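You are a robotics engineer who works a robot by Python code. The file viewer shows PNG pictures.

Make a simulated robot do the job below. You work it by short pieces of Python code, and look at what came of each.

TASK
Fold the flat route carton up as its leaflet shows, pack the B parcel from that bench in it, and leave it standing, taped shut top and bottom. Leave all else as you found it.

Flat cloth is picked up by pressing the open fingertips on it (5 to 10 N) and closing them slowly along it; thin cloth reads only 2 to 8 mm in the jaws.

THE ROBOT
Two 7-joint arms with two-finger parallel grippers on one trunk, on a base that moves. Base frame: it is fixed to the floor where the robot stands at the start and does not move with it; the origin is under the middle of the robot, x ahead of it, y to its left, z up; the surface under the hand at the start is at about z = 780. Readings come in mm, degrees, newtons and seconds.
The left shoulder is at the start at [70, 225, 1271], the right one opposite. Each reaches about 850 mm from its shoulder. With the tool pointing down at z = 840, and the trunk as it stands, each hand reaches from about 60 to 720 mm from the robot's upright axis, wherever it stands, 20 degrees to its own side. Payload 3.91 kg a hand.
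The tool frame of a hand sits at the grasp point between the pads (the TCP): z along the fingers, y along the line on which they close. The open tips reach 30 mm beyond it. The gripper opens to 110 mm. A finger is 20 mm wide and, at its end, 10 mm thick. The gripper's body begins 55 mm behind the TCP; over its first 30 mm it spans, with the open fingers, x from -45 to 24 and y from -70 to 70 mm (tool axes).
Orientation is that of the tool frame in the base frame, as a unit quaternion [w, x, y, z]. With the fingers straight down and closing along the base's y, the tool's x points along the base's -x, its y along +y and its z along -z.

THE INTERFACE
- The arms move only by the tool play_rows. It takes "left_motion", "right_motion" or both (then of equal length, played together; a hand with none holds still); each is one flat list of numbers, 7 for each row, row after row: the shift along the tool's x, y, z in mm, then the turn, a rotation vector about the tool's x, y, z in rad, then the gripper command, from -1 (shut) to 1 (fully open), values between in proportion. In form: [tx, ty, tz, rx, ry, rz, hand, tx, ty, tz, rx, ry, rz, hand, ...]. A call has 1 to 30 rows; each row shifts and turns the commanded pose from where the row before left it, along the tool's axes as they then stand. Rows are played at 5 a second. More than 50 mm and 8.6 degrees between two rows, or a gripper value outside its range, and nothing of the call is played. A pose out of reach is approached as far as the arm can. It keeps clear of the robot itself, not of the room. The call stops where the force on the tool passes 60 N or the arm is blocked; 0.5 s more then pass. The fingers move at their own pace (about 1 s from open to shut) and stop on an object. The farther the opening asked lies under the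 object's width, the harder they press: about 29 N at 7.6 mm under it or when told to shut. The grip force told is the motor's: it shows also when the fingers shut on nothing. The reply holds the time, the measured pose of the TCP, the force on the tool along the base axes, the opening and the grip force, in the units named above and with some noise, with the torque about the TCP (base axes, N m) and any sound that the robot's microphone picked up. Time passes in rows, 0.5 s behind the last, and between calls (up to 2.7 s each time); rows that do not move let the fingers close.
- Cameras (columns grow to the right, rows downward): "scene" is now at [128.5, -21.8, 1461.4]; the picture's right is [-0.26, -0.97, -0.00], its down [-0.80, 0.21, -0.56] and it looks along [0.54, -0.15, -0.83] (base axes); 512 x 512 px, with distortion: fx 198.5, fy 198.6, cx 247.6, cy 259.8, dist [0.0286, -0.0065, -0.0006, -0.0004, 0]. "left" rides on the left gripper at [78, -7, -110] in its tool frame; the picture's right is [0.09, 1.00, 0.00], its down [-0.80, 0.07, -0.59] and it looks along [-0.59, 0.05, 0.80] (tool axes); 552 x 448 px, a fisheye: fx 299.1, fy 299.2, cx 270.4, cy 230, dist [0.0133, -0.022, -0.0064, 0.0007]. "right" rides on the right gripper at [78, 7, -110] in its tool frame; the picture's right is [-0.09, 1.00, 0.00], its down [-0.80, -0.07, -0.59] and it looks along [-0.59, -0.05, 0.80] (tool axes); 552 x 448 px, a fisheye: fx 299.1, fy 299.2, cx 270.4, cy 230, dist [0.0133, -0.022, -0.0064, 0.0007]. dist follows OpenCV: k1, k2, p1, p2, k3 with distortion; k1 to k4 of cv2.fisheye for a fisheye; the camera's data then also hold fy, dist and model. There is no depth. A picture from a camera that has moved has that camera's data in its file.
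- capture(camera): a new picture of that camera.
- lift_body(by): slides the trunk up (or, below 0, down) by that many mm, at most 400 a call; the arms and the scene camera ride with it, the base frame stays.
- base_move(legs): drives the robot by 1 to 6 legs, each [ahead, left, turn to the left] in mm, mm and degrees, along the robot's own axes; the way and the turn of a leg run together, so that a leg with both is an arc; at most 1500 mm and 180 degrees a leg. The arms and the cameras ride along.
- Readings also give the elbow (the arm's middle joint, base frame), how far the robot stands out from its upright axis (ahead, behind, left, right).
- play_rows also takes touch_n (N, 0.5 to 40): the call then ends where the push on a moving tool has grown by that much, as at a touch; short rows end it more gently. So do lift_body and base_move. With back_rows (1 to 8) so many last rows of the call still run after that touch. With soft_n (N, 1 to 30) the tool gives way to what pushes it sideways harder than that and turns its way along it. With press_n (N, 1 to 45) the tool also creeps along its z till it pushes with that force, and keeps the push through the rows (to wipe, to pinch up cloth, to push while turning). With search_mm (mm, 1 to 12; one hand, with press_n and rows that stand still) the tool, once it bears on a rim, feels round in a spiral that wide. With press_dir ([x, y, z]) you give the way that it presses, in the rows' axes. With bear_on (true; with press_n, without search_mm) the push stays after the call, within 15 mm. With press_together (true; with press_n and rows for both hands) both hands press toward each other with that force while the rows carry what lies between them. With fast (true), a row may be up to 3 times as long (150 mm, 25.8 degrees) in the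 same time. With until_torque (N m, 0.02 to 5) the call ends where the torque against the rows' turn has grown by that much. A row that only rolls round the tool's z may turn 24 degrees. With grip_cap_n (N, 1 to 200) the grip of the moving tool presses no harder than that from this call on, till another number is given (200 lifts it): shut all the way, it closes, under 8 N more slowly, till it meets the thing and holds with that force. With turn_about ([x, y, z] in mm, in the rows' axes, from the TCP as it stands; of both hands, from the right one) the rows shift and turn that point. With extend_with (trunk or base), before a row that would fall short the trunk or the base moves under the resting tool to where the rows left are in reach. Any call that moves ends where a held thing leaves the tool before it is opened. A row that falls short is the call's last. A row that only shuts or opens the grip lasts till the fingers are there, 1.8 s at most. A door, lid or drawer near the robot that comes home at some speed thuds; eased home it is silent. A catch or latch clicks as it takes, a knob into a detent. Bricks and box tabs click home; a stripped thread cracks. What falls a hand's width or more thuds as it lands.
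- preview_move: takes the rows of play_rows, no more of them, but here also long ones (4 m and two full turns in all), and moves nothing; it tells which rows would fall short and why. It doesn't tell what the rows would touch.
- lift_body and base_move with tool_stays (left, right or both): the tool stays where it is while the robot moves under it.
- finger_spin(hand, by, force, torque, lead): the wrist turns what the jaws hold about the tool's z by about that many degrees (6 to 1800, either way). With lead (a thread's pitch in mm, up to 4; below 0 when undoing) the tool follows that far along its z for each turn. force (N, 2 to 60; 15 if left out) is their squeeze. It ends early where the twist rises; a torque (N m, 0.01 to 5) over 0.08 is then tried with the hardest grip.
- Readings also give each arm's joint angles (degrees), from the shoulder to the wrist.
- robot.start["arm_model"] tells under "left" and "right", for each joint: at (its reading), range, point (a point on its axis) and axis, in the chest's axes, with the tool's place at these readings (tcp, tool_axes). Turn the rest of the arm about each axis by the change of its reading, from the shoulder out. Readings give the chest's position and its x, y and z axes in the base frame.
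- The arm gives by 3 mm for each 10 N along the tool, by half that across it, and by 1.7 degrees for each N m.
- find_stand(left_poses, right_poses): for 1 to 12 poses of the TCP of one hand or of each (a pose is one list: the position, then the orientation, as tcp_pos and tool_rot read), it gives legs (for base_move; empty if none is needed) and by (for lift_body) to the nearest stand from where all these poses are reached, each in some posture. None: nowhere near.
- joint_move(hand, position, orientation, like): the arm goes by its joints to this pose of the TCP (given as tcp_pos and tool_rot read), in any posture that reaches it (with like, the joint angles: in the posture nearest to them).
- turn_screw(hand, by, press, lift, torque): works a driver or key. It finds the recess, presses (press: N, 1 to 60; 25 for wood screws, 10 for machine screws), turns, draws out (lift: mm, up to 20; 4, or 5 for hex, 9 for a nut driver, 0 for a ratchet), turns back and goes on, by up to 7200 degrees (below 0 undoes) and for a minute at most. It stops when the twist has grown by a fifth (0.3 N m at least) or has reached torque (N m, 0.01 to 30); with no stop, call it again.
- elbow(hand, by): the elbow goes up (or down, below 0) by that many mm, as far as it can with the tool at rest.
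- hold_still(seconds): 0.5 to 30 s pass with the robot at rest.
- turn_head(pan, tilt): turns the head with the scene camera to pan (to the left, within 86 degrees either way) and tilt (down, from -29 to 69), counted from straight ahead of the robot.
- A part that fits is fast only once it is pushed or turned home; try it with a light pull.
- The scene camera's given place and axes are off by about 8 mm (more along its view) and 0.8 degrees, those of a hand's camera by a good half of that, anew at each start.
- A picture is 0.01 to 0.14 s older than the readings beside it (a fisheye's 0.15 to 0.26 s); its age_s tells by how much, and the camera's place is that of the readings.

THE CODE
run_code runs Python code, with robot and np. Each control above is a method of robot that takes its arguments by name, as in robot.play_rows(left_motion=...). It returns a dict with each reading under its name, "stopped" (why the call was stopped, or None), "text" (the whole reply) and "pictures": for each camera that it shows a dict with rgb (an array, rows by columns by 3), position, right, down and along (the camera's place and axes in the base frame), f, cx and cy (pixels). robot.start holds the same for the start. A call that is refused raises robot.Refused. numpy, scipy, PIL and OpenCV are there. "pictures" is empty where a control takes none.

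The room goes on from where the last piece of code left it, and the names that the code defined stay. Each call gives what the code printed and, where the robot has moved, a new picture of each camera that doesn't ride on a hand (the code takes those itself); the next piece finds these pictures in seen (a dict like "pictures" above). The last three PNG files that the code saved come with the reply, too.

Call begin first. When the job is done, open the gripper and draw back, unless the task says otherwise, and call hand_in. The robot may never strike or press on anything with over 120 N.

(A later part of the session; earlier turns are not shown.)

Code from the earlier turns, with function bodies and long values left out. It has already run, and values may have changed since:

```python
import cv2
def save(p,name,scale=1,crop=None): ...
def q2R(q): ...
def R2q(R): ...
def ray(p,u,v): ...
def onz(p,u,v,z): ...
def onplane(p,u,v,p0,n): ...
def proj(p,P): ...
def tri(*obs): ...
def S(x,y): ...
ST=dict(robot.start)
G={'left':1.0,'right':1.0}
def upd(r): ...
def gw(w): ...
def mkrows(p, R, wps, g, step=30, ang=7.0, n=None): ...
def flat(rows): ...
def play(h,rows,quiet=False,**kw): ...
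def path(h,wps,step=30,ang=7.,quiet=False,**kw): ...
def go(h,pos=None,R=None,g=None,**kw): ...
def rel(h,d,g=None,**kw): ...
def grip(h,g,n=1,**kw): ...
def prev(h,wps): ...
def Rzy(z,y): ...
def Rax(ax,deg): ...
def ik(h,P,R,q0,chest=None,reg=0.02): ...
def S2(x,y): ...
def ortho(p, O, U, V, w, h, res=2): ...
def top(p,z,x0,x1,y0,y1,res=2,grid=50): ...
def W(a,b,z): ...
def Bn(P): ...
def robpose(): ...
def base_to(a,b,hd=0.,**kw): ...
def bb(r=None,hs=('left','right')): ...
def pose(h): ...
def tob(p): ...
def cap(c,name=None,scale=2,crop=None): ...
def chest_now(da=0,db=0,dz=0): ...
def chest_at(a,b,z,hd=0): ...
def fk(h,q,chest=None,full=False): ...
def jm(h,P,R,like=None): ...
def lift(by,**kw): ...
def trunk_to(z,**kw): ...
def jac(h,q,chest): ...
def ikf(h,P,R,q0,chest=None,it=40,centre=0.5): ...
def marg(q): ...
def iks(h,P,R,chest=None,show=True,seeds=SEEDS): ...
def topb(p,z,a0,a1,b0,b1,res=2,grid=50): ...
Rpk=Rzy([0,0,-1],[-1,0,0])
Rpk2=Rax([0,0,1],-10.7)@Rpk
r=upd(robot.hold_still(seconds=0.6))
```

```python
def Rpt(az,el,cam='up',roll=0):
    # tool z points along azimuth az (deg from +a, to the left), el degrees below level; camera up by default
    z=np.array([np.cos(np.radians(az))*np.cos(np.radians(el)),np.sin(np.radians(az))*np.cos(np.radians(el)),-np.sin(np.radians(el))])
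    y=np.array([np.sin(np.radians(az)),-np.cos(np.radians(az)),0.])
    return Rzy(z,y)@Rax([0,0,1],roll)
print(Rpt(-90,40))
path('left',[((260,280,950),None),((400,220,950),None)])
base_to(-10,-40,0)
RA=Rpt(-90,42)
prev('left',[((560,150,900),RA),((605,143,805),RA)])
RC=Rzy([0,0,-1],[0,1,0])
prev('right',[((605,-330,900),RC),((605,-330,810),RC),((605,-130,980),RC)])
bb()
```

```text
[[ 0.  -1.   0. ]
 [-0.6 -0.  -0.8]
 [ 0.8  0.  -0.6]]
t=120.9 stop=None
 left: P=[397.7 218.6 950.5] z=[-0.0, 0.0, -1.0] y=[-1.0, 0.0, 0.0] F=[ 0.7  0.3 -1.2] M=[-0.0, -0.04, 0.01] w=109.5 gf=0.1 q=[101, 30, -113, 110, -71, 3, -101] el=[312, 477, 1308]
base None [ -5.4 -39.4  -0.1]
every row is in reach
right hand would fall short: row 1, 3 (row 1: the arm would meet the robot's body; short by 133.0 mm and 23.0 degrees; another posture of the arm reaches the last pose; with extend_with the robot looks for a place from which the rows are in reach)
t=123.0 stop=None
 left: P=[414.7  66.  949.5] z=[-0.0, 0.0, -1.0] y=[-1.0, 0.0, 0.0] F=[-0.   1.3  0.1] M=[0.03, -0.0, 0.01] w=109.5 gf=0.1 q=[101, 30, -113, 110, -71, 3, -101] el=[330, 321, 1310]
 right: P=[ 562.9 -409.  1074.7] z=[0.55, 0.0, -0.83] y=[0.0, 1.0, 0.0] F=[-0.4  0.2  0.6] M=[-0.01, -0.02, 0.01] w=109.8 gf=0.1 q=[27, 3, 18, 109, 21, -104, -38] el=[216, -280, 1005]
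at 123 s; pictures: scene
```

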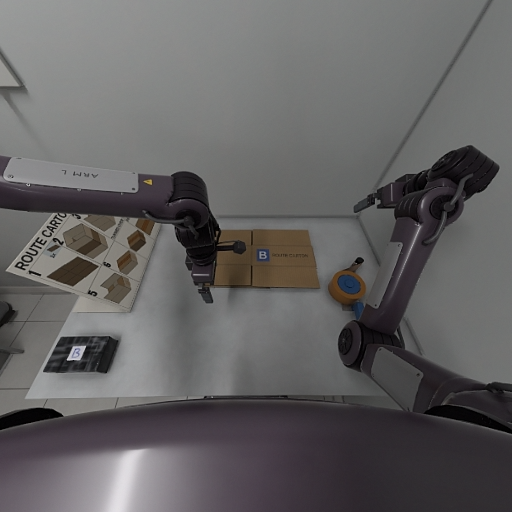

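```python
go('right',(690,-280,980))
r=upd(robot.elbow(hand='right',by=200)); bb(r,('right',))
o=iks('right',(605,-330,900),RC)
RC2=Rzy([0,0,-1],[0,-1,0]); o=iks('right',(605,-330,900),RC2)
```

```text
t=124.8 stop=None
 right: P=[ 691.2 -279.9  980.9] z=[0.55, -0.0, -0.83] y=[0.01, 1.0, 0.0] F=[-0.6 -0.1 -0.5] M=[-0.0, 0.01, 0.0] w=109.8 gf=0.0 q=[34, -4, 3, 79, 23, -78, -25] el=[247, -238, 1028]
t=127.3 stop=None
 right: P=[ 690.7 -281.   981.1] z=[0.55, -0.0, -0.83] y=[0.01, 1.0, 0.0] F=[ 0.7 -0.2 -0.5] M=[0.04, 0.02, -0.02] w=109.8 gf=0.1 q=[54, 32, -38, 71, -64, -47, 90] el=[281, -409, 1122]
  > right hand out of reach, approached as far as the arm can: row 1
  m 17 [  92   29 -120   54  -67   18  118] elbow [ 338 -387 1262]
  m 12 [  35    4    6   68    0 -103   -8] elbow [ 253 -283 1029]
  m 12 [  37    3   15   65  -30 -103   15] elbow [ 261 -278 1035]
  m 11 [  37    7   -5   64   38 -104  -37] elbow [ 263 -291 1039]
  m 8 [  84   30 -100   49  -76    5  109] elbow [ 333 -392 1230]
  m 16 [  91   29 -119   53  -68   17  -62] elbow [ 338 -388 1260]
  m 11 [  39    7   -8   61   49 -104  134] elbow [ 270 -292 1045]
  m 11 [  40    3   21   60  -51 -104 -147] elbow [ 274 -279 1047]
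  m 10 [  86   30 -106   50  -74    9  -68] elbow [ 335 -392 1239]
at 127 s; pictures: scene
```

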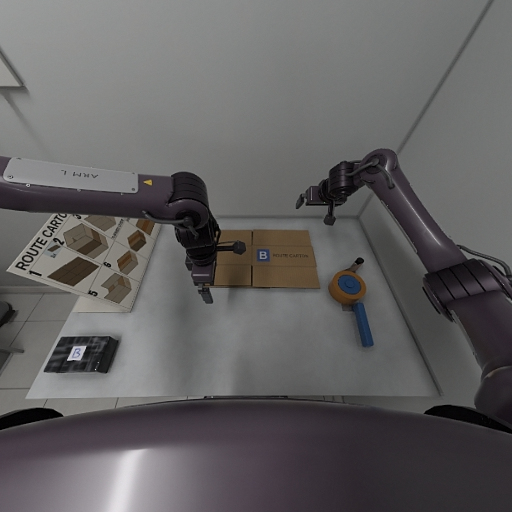

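```python
prev('right',[((610,-335,900),RC),((605,-335,810),RC),((605,-130,980),RC)])
go('right',(606,-340,880),RC,g=-1)
path('left',[((520,190,930),RA,-1),((610,165,840),RA)])
a=cap('left','l.png',2); b=cap('right','r.png',2)
```

```text
every row is in reach
t=129.7 stop=None
 right: P=[ 603.8 -340.2  879.5] z=[0.0, 0.0, -1.0] y=[0.0, 1.0, 0.0] F=[-0.4 -0.4 -0.2] M=[0.01, 0.01, 0.02] w=0.0 gf=22.4 q=[68, 29, -64, 40, -84, -24, 96] el=[318, -389, 1173]
t=133.4 stop=None
 left: P=[609.3 163.3 840.3] z=[-0.0, -0.75, -0.67] y=[-1.0, 0.0, -0.0] F=[0.3 0.3 0.6] M=[0.02, 0.0, 0.02] w=0.0 gf=23.1 q=[74, 29, -116, 39, -30, 59, -144] el=[322, 321, 1180]
at 133 s; pictures: scene, l.png, r.png
```

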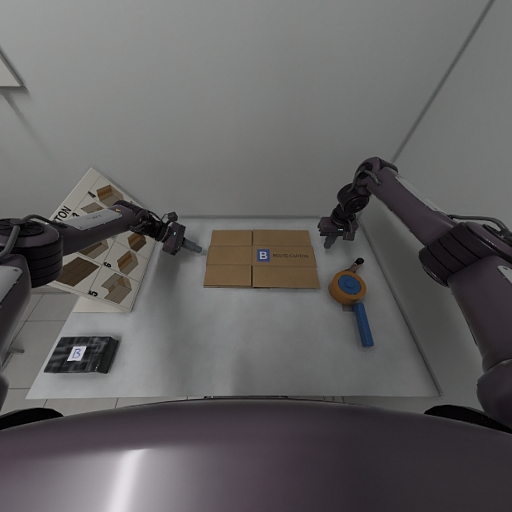

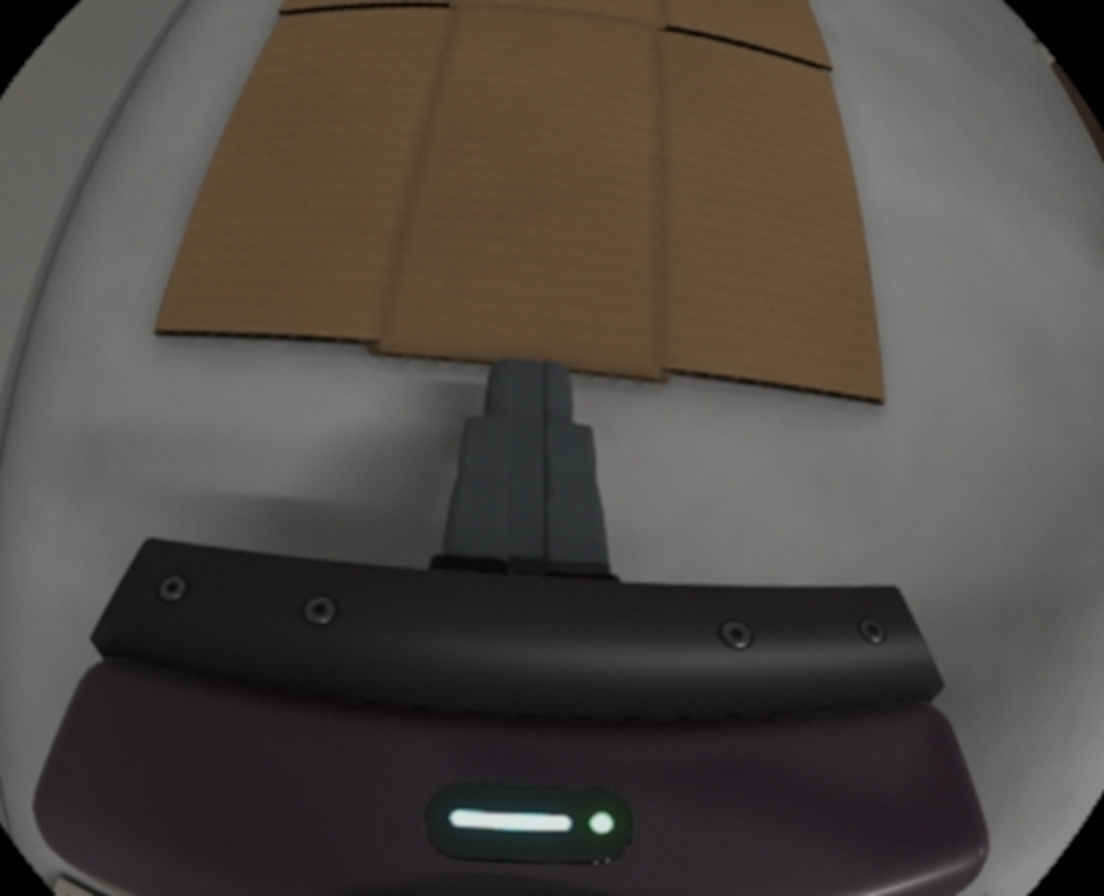

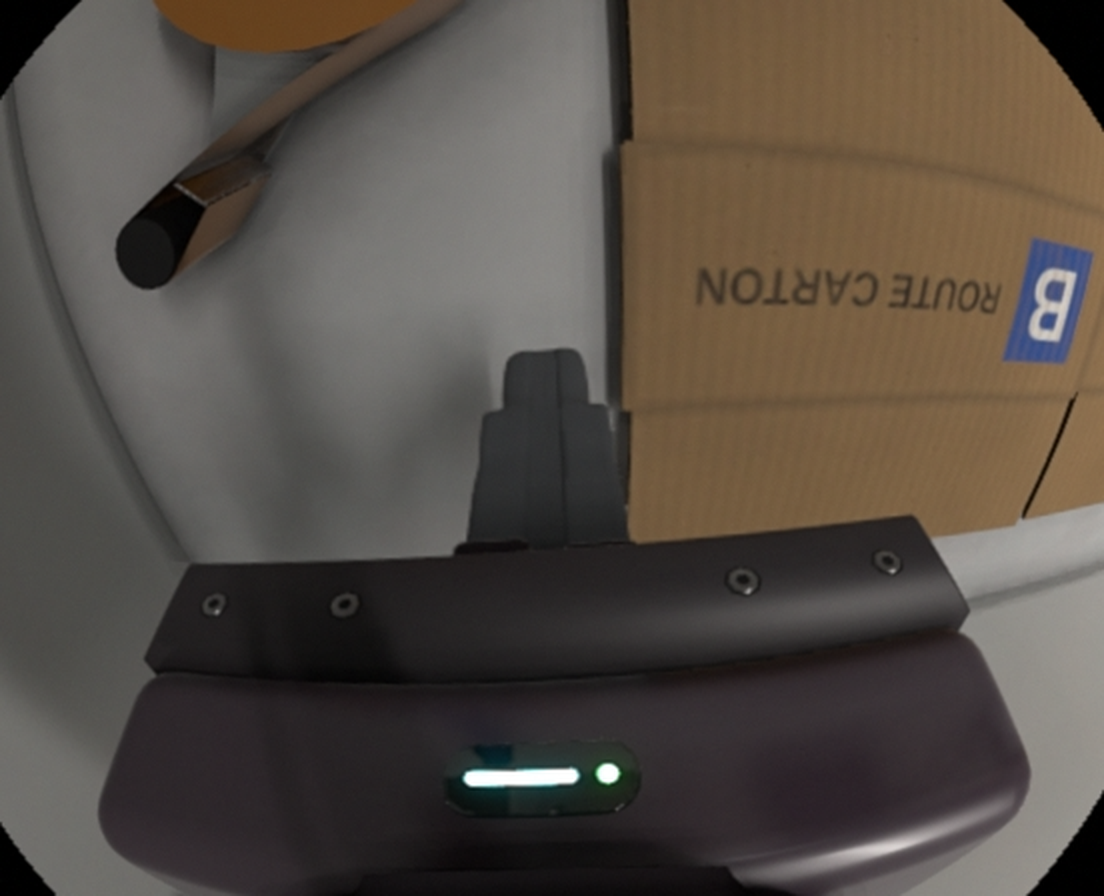

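```python
la,lb=a,b
print([onz(la,u/2,v/2,783) for u,v in [(370,350),(667,378),(156,332),(884,401)]])
print([onz(lb,u/2,v/2,790) for u,v in [(622,141),(624,411)]])
go('right',(606,-330,822),RC)
go('right',(606,-330,798),RC,step=2,touch_n=3)
go('left',(610,160,815),RA)
go('left',(610,160,790),RA,step=2,touch_n=3)
```

```text
[array([668.7, 119.4, 783. ]), array([565.4, 121.9, 783. ]), array([759.3, 113.9, 783. ]), array([474.2, 120.9, 783. ])]
[array([ 550.6, -307.3,  790. ]), array([ 653.5, -309.4,  790. ])]
t=134.3 stop=None
 right: P=[ 605.2 -330.3  822.3] z=[-0.01, 0.0, -1.0] y=[-0.0, 1.0, 0.0] F=[-0.6  0.4 -0.4] M=[-0.01, -0.0, 0.04] w=0.0 gf=22.6 q=[66, 23, -67, 29, -76, -21, 89] el=[325, -360, 1159]
t=136.6 stop=stopped in row 9 (right hand): the force on the tool changed by as much as was asked; the commanded pose now lies on the row's line, as far along as the tool got
 right: P=[ 607.7 -331.1  810.5] z=[-0.0, 0.0, -1.0] y=[-0.0, 1.0, 0.0] F=[-1.5 -0.5  0.5] M=[-0.02, 0.02, -0.01] w=0.0 gf=23.0 q=[66, 22, -68, 26, -74, -21, 87] el=[324, -350, 1150]
  > stopped in row 9 (right hand): the force on the tool changed by as much as was asked; the commanded pose now lies on the row's line, as far along as the tool got
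t=137.4 stop=None
 left: P=[611.3 161.6 816. ] z=[-0.0, -0.75, -0.67] y=[-1.0, 0.0, -0.0] F=[-0.2 -0.3  0.5] M=[0.0, -0.01, 0.03] w=0.0 gf=23.0 q=[70, 24, -117, 31, -26, 62, -144] el=[326, 299, 1162]
t=139.1 stop=stopped in row 6 (left hand): the force on the tool changed by as much as was asked; the commanded pose now lies on the row's line, as far along as the tool got
 left: P=[610.7 159.1 807. ] z=[-0.0, -0.75, -0.67] y=[-1.0, 0.0, -0.0] F=[-1.3 -0.  -0.3] M=[-0.01, 0.01, -0.01] w=0.0 gf=23.2 q=[69, 22, -117, 28, -25, 63, -143] el=[327, 288, 1150]
  > stopped in row 6 (left hand): the force on the tool changed by as much as was asked; the commanded pose now lies on the row's line, as far along as the tool got
at 139 s; pictures: scene
```

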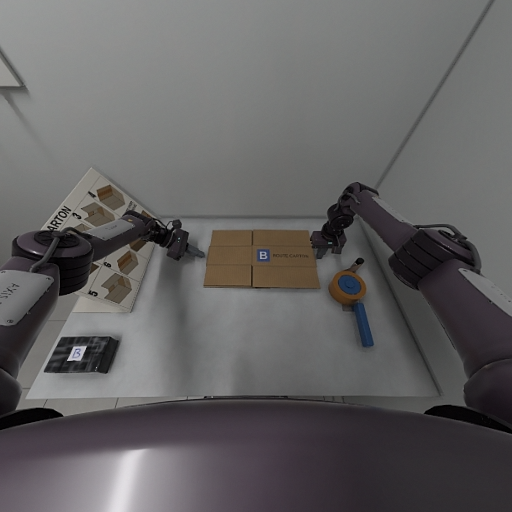

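```python
rel('right',(0,0,3),quiet=True); rel('left',(0,0,2),quiet=True)
trunk_to(1200,tool_stays='both'); bb()
go('left',(612,145,807),RA,step=5)
go('right',(604,-322,811.5),RC,step=5)
go('right',(604,-305,811.5),RC,step=1,touch_n=4)
bb()
a=cap('left','l.png',2); b=cap('right','r.png',2)
```

```text
lift None 1200.3
t=143.3 stop=None
 left: P=[608.2 160.4 811.3] z=[-0.0, -0.75, -0.67] y=[-1.0, 0.0, -0.0] F=[-0.3 -0.9 -0.7] M=[0.01, 0.0, 0.0] w=0.0 gf=22.6 q=[79, 33, -115, 48, -32, 56, -143] el=[317, 340, 1141]
 right: P=[ 606.4 -331.7  815. ] z=[0.0, 0.0, -1.0] y=[-0.0, 1.0, 0.0] F=[-0.  -0.5  0. ] M=[0.03, -0.01, -0.01] w=0.0 gf=22.4 q=[69, 28, -65, 40, -84, -23, 96] el=[322, -386, 1108]
t=144.5 stop=None
 left: P=[611.9 147.1 808.5] z=[0.0, -0.74, -0.67] y=[-1.0, -0.01, 0.0] F=[-0.6  2.1  3.3] M=[0.0, -0.01, -0.01] w=0.0 gf=22.7 q=[78, 31, -114, 48, -32, 54, -142] el=[322, 331, 1137]
t=146.0 stop=None
 right: P=[ 604.3 -322.5  811.2] z=[0.0, 0.0, -1.0] y=[-0.0, 1.0, 0.0] F=[ 1.1 -0.5 -0.6] M=[-0.04, -0.01, -0.03] w=0.0 gf=22.5 q=[69, 28, -65, 40, -84, -23, 97] el=[320, -382, 1106]
t=148.8 stop=stopped in row 12 (right hand): the force on the tool changed by as much as was asked; the commanded pose now lies on the row's line, as far along as the tool got
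 right: P=[ 605.8 -315.9  813.6] z=[-0.0, -0.0, -1.0] y=[-0.0, 1.0, -0.0] F=[-0.2 -1.1 -0.9] M=[0.04, -0.02, 0.01] w=0.0 gf=22.3 q=[68, 27, -65, 41, -84, -24, 99] el=[322, -380, 1104]
  > stopped in row 12 (right hand): the force on the tool changed by as much as was asked; the commanded pose now lies on the row's line, as far along as the tool got
t=148.8 stop=stopped in row 12 (right hand): the force on the tool changed by as much as was asked; the commanded pose now lies on the row's line, as far along as the tool got
 left: P=[613.4 145.2 808.3] z=[0.0, -0.74, -0.67] y=[-1.0, -0.0, 0.0] F=[0.7 1.2 0. ] M=[-0.02, 0.01, 0.04] w=0.0 gf=22.6 q=[78, 31, -114, 48, -32, 54, -142] el=[322, 331, 1137]
 right: P=[ 605.8 -315.9  813.6] z=[-0.0, -0.0, -1.0] y=[-0.0, 1.0, -0.0] F=[-0.2 -1.1 -0.9] M=[0.04, -0.02, 0.01] w=0.0 gf=22.3 q=[68, 27, -65, 41, -84, -24, 99] el=[322, -380, 1104]
  > stopped in row 12 (right hand): the force on the tool changed by as much as was asked; the commanded pose now lies on the row's line, as far along as the tool got
at 149 s; pictures: scene, l.png, r.png
```

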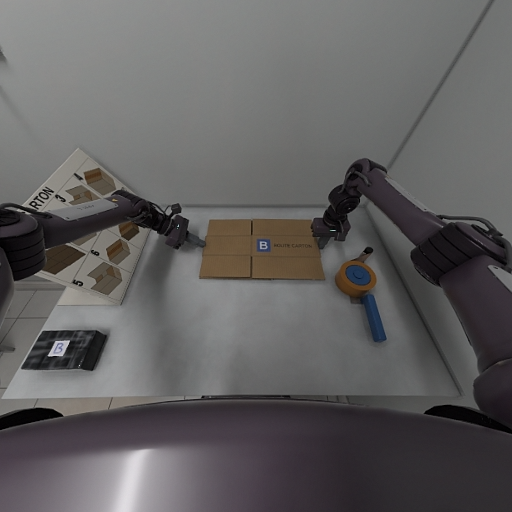

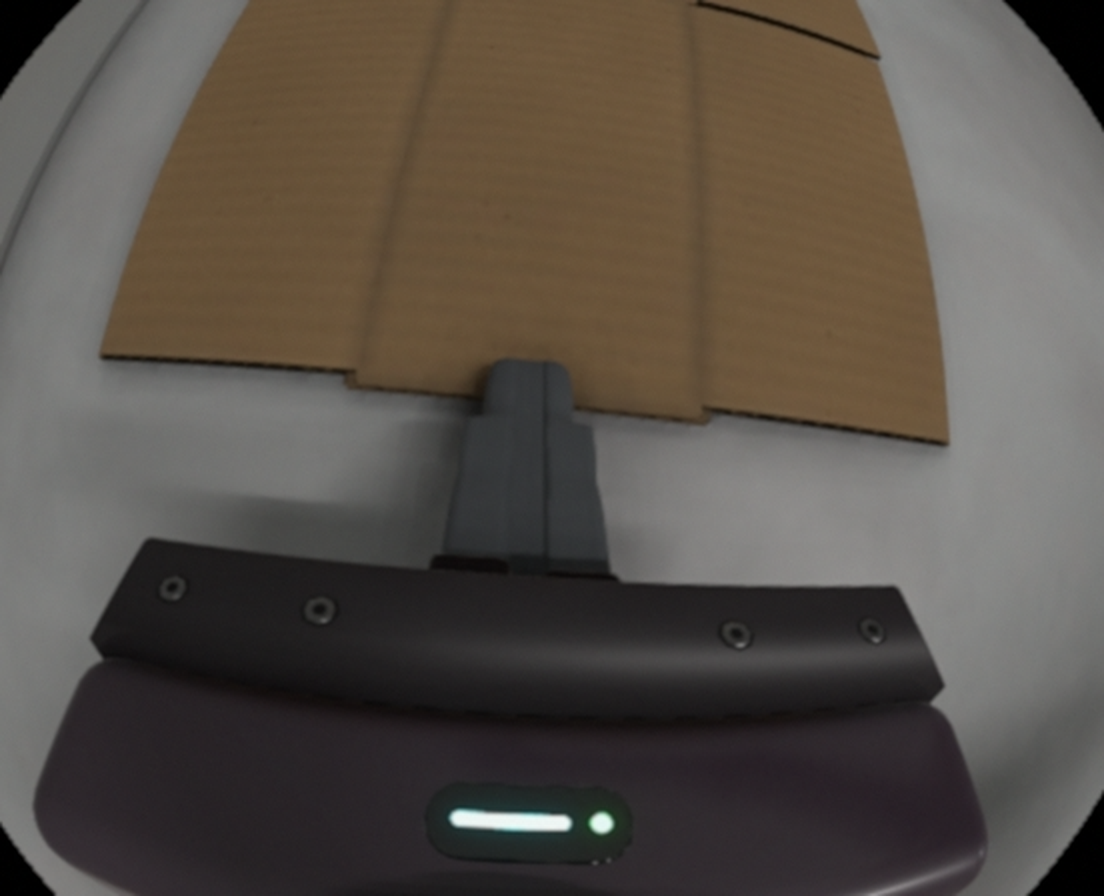

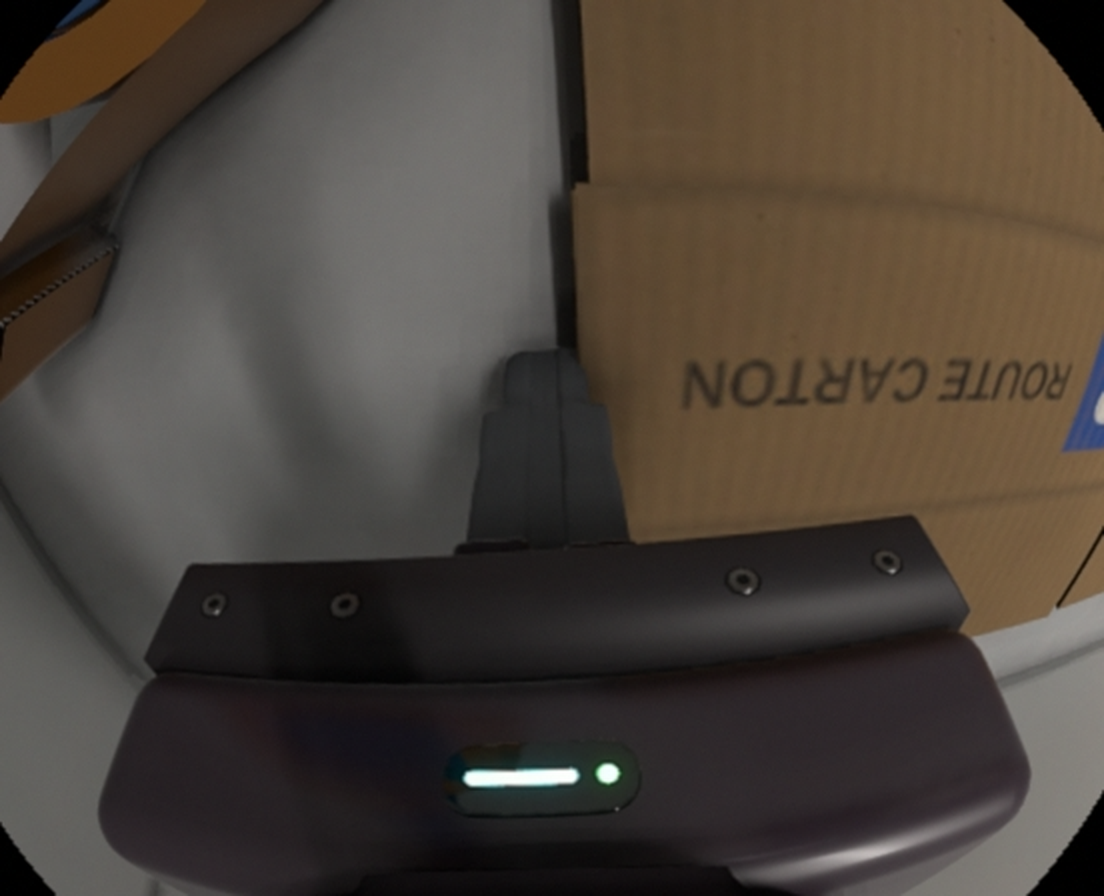

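```python
def steps(h,ds,quiet=False,**kw):
    R=pose(h)[1]
    return play(h,[list(R.T@np.array(d,float))+[0,0,0,G[h]] for d in ds],quiet,**kw)
def sh(tag=''):
    print(tag,'L',pose('left')[0],Bn(ST['left_force']),'| R',pose('right')[0],Bn(ST['right_force']),ST['stopped'])
steps('right',[(0,1,0),(0,1,0),(0,0,0),(0,0,0)],True); sh()
steps('right',[(0,0.4,4)]*3+[(0,0,0)]*2,True); sh()
steps('right',[(0,0.7,4)]*3+[(0,0,0)]*2,True); sh()
b=cap('right','r.png',1.5)
```

```text
L [613.7 145.9 807.7] [ 0.  -0.2  1. ] | R [ 604.1 -314.5  812.4] [ 0.  -1.1  0. ] None
 L [613.4 146.2 807.5] [-0.3  2.4  2.1] | R [ 605.4 -311.6  823.8] [ 0.  -1.8 -0.1] None
 L [613.4 146.7 807.6] [0.2 3.7 2.6] | R [ 605.6 -312.3  836.7] [ 0.1 -4.2 -0.1] None
at 152 s; pictures: scene, r.png
```

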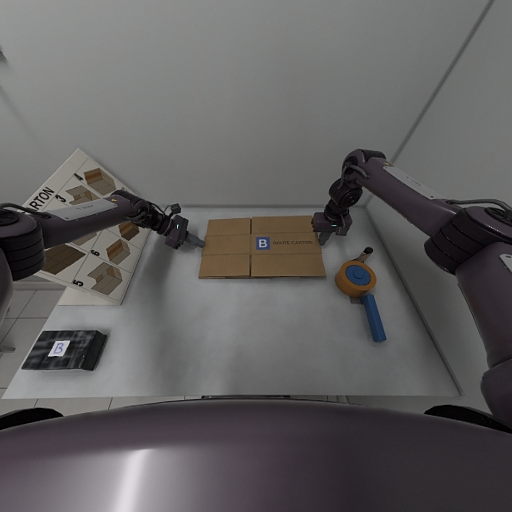

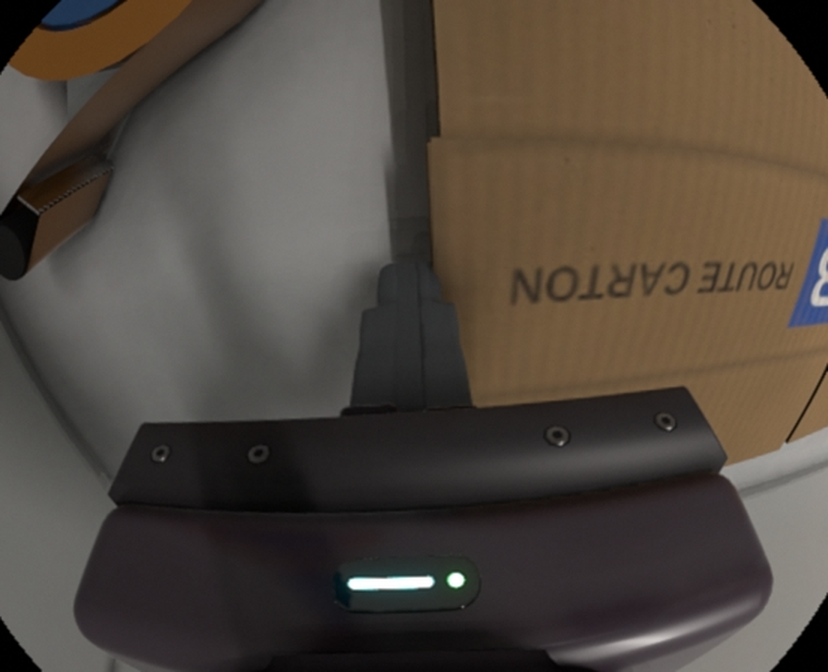

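```python
for i in range(3):
    steps('right',[(0,1,1),(0,1,1),(0,0,0),(0,0,0)],True); sh()
s=cap('scene','s.png',5,(170,190,370,300))
```

```text
L [612.6 147.6 807.5] [0.7 4.5 2.5] | R [ 605.2 -311.3  838.5] [-0.8 -5.6  0. ] None
 L [612.6 148.1 807.5] [-0.1  5.4  3.5] | R [ 605.9 -309.5  840.7] [-0.3 -6.7 -0.5] None
 L [613.  148.6 809.3] [-0.5  6.4  2.6] | R [ 604.6 -307.6  842.1] [-0.3 -8.4  0.2] None
at 155 s; pictures: scene, s.png
```

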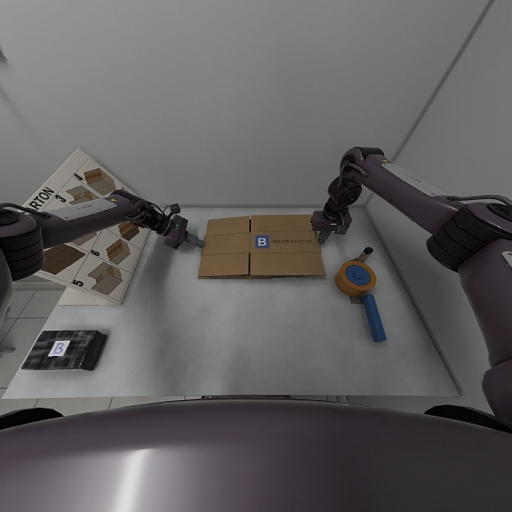

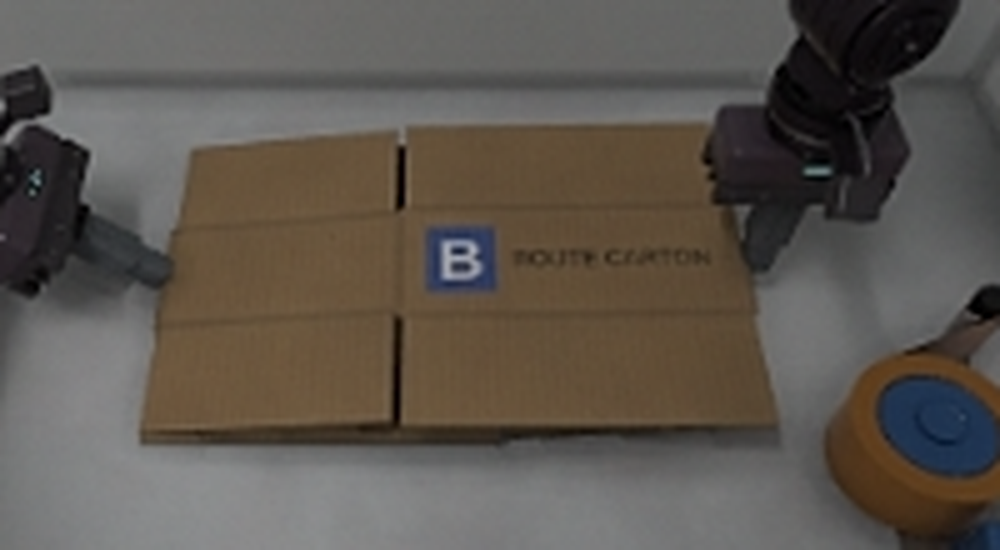

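```python
def arc(t0,t1,n,r=177):
    T=np.radians(np.linspace(t0,t1,n+1)); return [(0,r*(np.cos(a)-np.cos(b)),r*(np.sin(b)-np.sin(a))) for a,b in zip(T[:-1],T[1:])]
steps('right',arc(12,24,6)+[(0,0,0)]*2,True); sh()
steps('right',arc(24,40,7)+[(0,0,0)]*2,True); sh()
s=cap('scene','s.png',5,(170,170,370,300))
a=cap('left','l.png',1.5); b=cap('right','r.png',1.5)
```

```text
L [612.3 149.9 807.7] [-0.2  7.9  2.4] | R [ 605.2 -296.2  878.1] [-0.7 -7.9  1. ] None
 L [613.6 148.7 810.8] [-0.3  6.2  6.5] | R [ 604.1 -270.5  922.2] [-1.3 -7.2  3.6] None
at 159 s; pictures: scene, s.png, l.png, r.png
```

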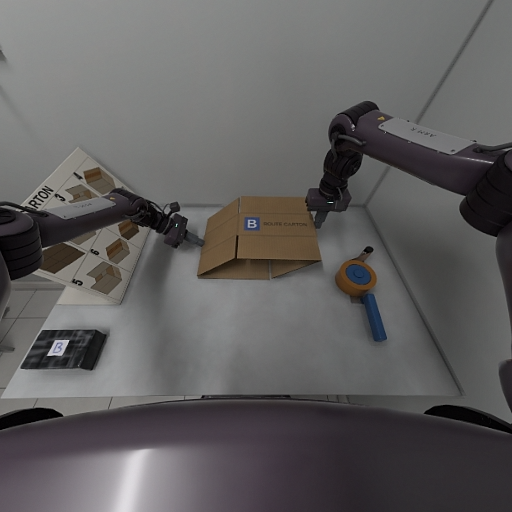

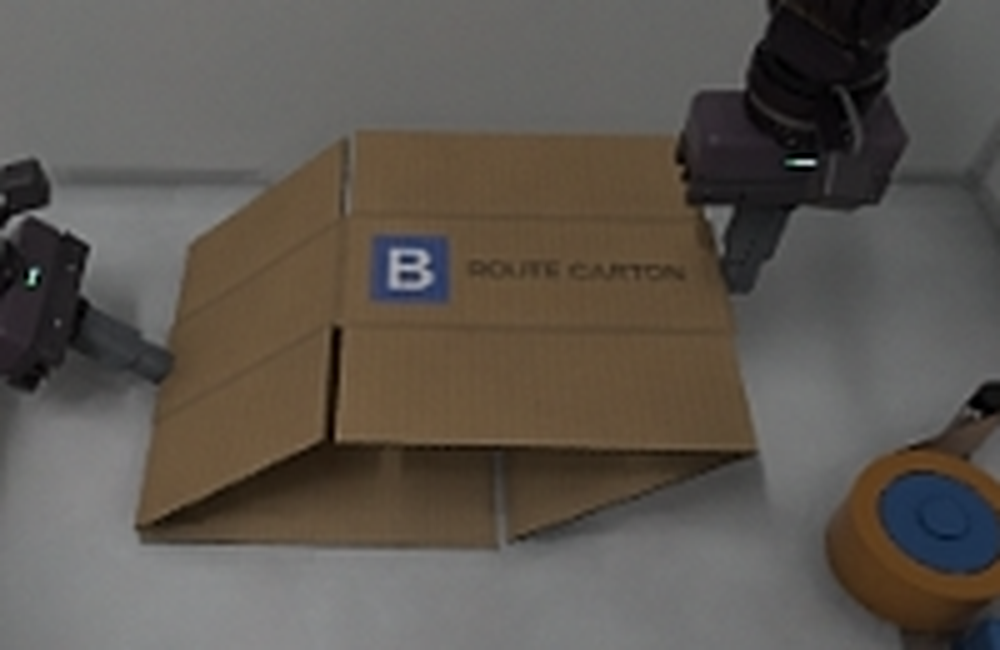

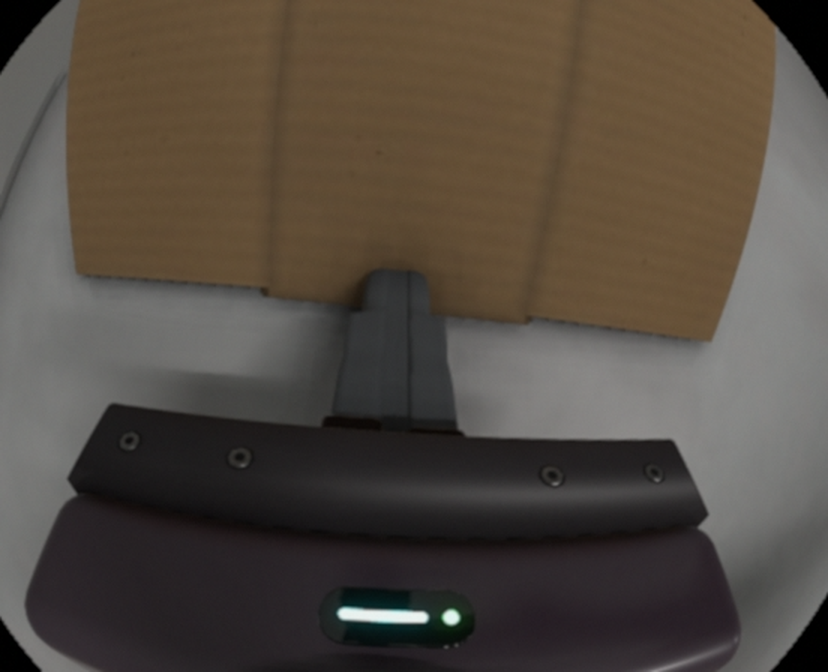

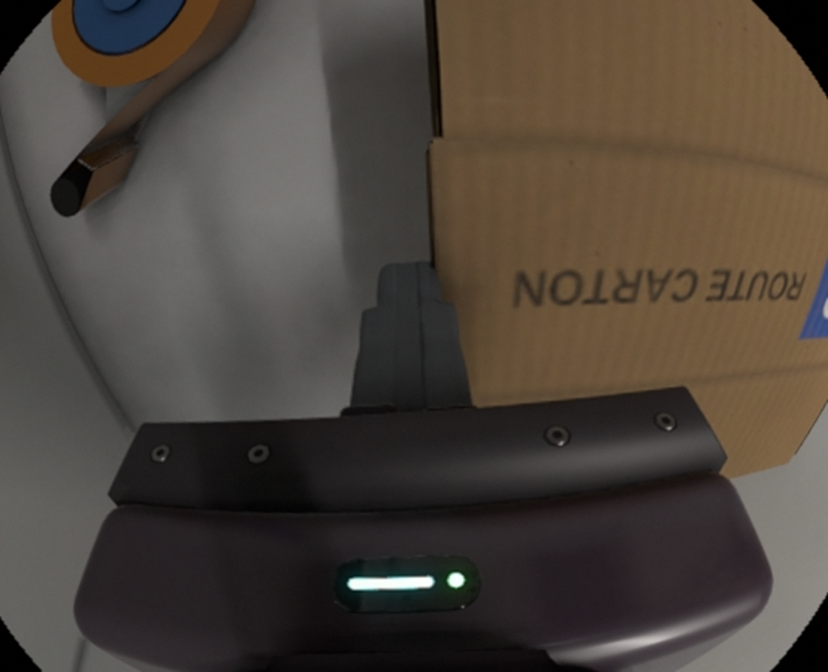

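```python
def ride(h,pt,moves,quiet=True,hold=2,**kw):
    # pt: point in tool axes; moves: list of (shift in bench axes, rotation matrix in bench axes) per row
    p,R=pose(h); pt=np.array(pt,float); X=p+R@pt; wps=[]; Rc=R
    for d,dR in moves:
        X=X+np.array(d,float); Rc=dR@Rc; wps.append((X-Rc@pt,Rc))
    rows,g=mkrows(p,R,wps,G[h],n=[1]*len(wps))
    rows+= [[0,0,0,0,0,0,g]]*hold
    return play(h,rows,quiet,**kw)
I3=np.eye(3)
print(Rax([1,0,0],-20)@np.array([0,0,-1.]))
ride('right',(0,10,23),[(np.array(d)+[0,-0.4,0.2],Rax([1,0,0],-1.0)) for d in arc(40,62,10)]); sh()
ride('right',(0,10,23),[(np.array(d)+[0,-0.3,0.0],Rax([1,0,0],-0.8)) for d in arc(62,86,10)]); sh()
bb()
s=cap('scene','s.png',5,(170,150,370,300))
a=cap('left','l.png',1.5); b=cap('right','r.png',1.5)
```

```text
[ 0.  -0.3 -0.9]
 L [614.2 149.3 811.2] [-0.8  8.2  9. ] | R [ 604.5 -215.4  967.9] [-0.1 -3.3  2.6] None
 L [611.6 147.1 807.8] [0.1 3.5 1.5] | R [ 605.4 -141.8  988.1] [-0.  -1.4  2.7] None
t=164.1 stop=None
 left: P=[611.6 147.1 807.8] z=[0.0, -0.74, -0.68] y=[-1.0, -0.0, 0.0] F=[0.1 3.5 1.5] M=[-0.03, -0.02, 0.02] w=0.0 gf=22.5 q=[78, 31, -114, 47, -32, 54, -142] el=[323, 327, 1138]
 right: P=[ 605.4 -141.8  988.1] z=[0.0, -0.32, -0.95] y=[-0.0, 0.95, -0.32] F=[-0.  -1.4  2.7] M=[-0.04, -0.04, 0.01] w=0.0 gf=22.3 q=[109, -8, -134, 46, -85, 33, 135] el=[348, -204, 1285]
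  > left_mean force: [0.6, 2.25, 1.5]
  > right_mean force: [-0.22, -1.57, 1.9]
at 164 s; pictures: scene, s.png, l.png, r.png
```

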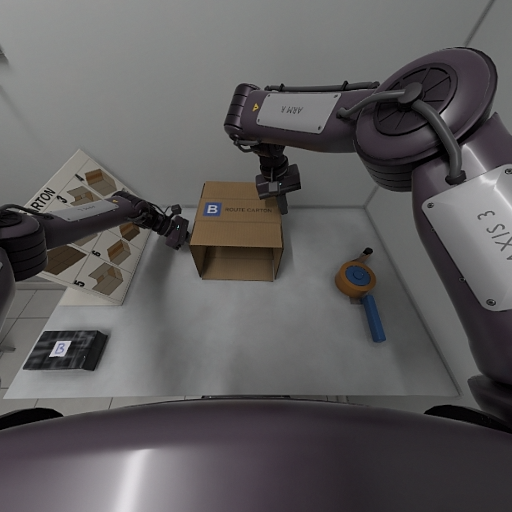

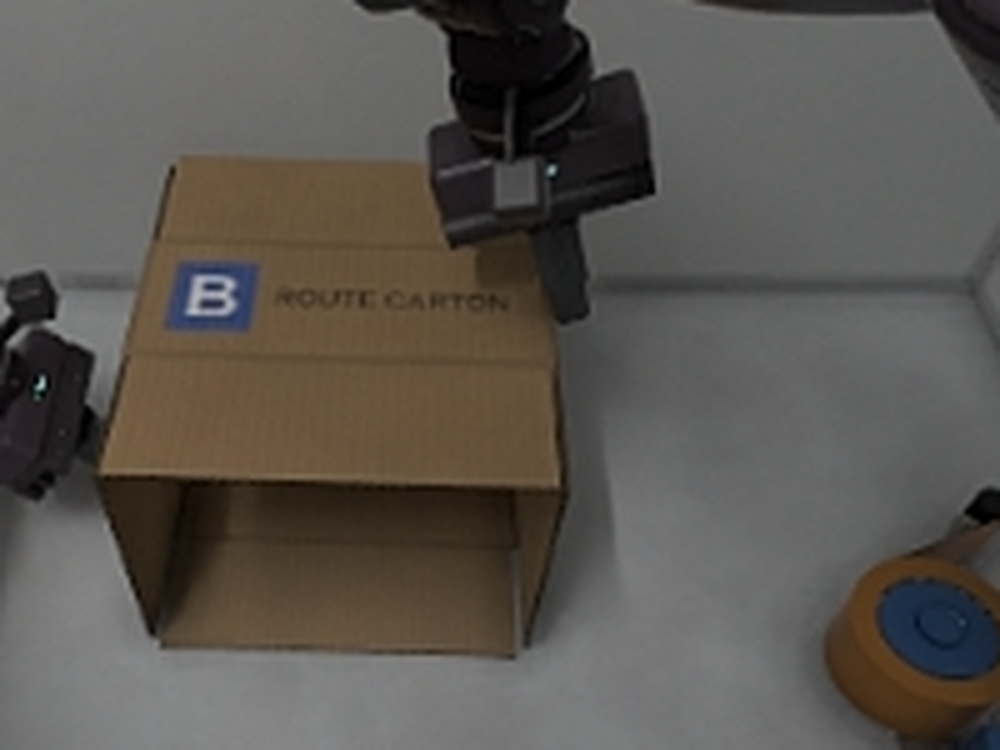

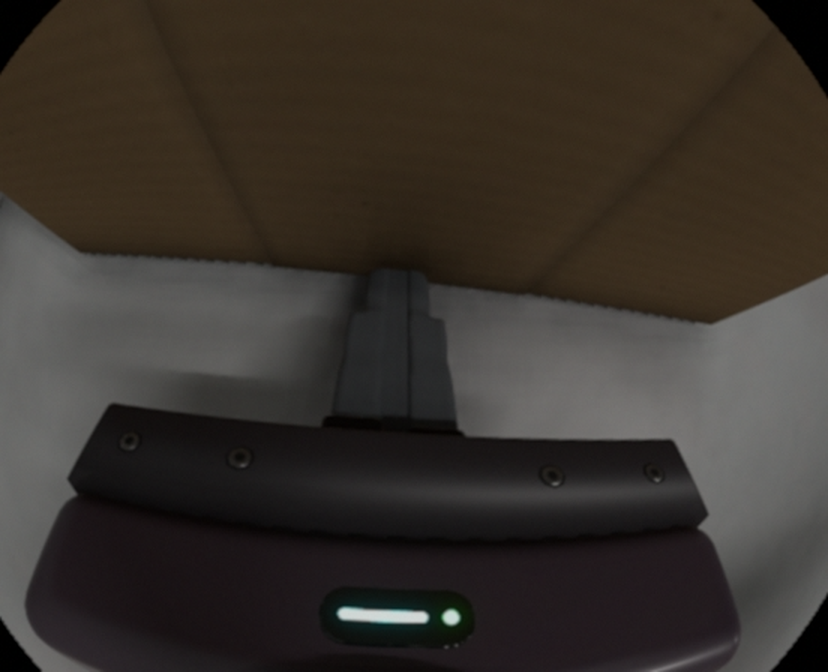

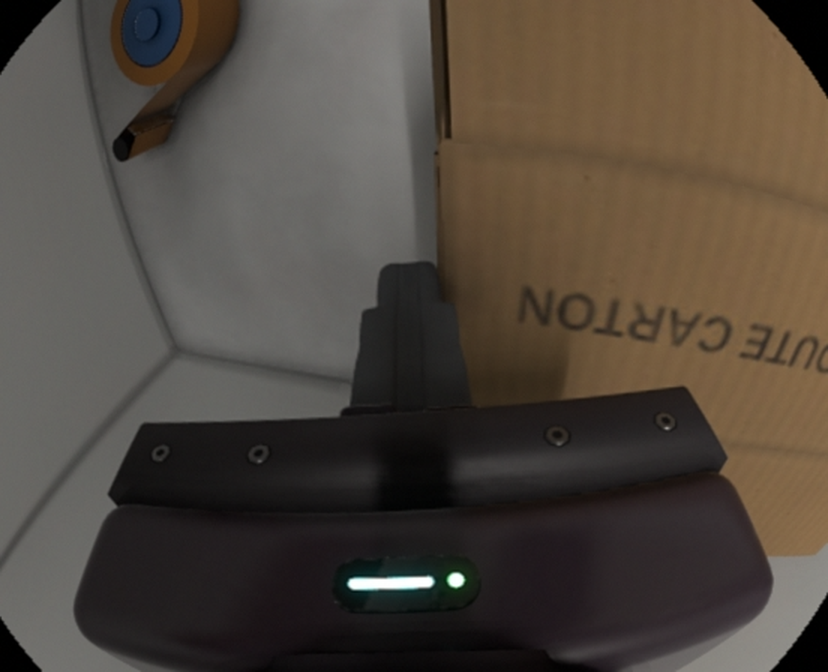

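```python
print(Rax([1,0,0],-8)@pose('left')[1][:,2])
ride('left',(0,0,30),[((0,0,0.3),Rax([1,0,0],-2))]*4); sh()
ride('right',(0,10,23),[(np.array(d)+[0,0,-0.2],Rax([1,0,0],0.8)) for d in arc(86,97,5)]); sh()
ride('right',(0,10,23),[(np.array(d)+[0,0,-0.2],Rax([1,0,0],0.8)) for d in arc(97,108,5)]); sh()
bb()
s=cap('scene','s.png',5,(150,150,350,300))
```

```text
[ 0.  -0.8 -0.6]
 L [615.1 148.8 805.5] [-0.4  1.5  0.3] | R [ 605.8 -142.2  987.8] [-0.4 -0.7  0.4] None
 L [614.9 148.2 805.2] [ 0.5  1.6 -0.4] | R [ 604.2 -111.4  983.9] [-0.3 -1.6  0.2] None
 L [614.9 148.5 805.2] [0.  1.5 0.4] | R [604.2 -81.2 976.4] [ 1.  -0.7  0.8] None
t=169.7 stop=None
 left: P=[614.9 148.5 805.2] z=[0.0, -0.82, -0.57] y=[-1.0, -0.0, -0.0] F=[0.  1.5 0.4] M=[0.02, 0.01, 0.0] w=0.0 gf=22.5 q=[74, 30, -112, 41, -27, 63, -142] el=[317, 325, 1119]
 right: P=[604.2 -81.2 976.4] z=[0.0, -0.18, -0.98] y=[-0.0, 0.98, -0.18] F=[ 1.  -0.7  0.8] M=[-0.0, 0.02, -0.04] w=0.0 gf=22.6 q=[108, -12, -133, 44, -79, 39, 140] el=[345, -187, 1280]
  > left_mean force: [0.12, 1.02, 0.04]
  > right_mean force: [0.09, -0.96, 0.43]
at 170 s; pictures: scene, s.png
```

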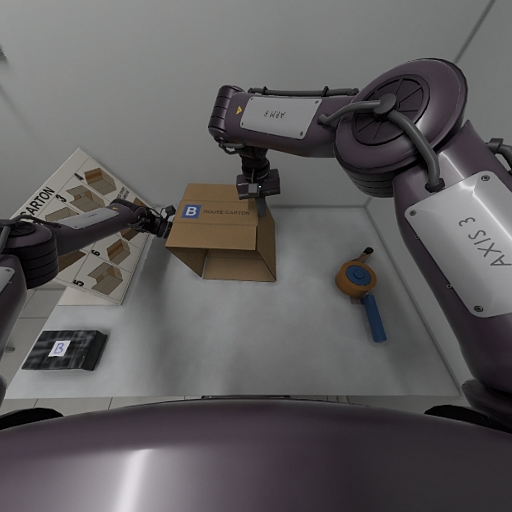

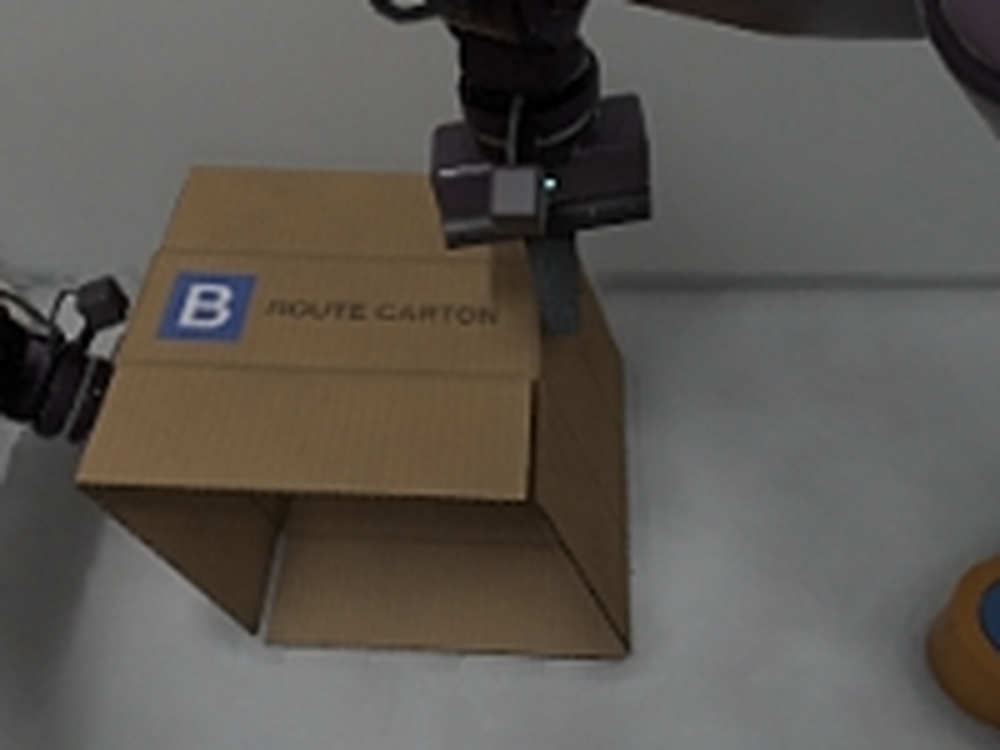

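```python
ride('right',(0,10,23),[(np.array(d),I3) for d in arc(108,75,10)]); sh()
s=cap('scene','s.png',5,(150,150,350,300))
def front(p,a,b0,b1,z0,z1,res=2,grid=50):
    im=ortho(tob(p),(a,b1,z1),(0,-1,0),(0,0,-1),b1-b0,z1-z0,res).copy()
    for z in np.arange(np.ceil(z0/grid)*grid,z1,grid):
        i=int((z1-z)*res); im[i:i+1,::3]=(255,255,0); cv2.putText(im,str(int(z)),(2,i-2),0,.45,(255,255,0),1)
    for y in np.arange(np.ceil(b0/grid)*grid,b1,grid):
        j=int((b1-y)*res); im[::3,j:j+1]=(255,255,0); cv2.putText(im,str(int(y)),(j+2,12),0,.45,(255,255,0),1)
    return im
save(front(s,468,-200,220,740,1020,3,20),'a.png')
```

```text
L [614.  147.  805.3] [0.9 0.2 0. ] | R [ 604.3 -180.1  978.4] [0.4 0.2 0.7] None
at 173 s; pictures: scene, s.png, a.png
```

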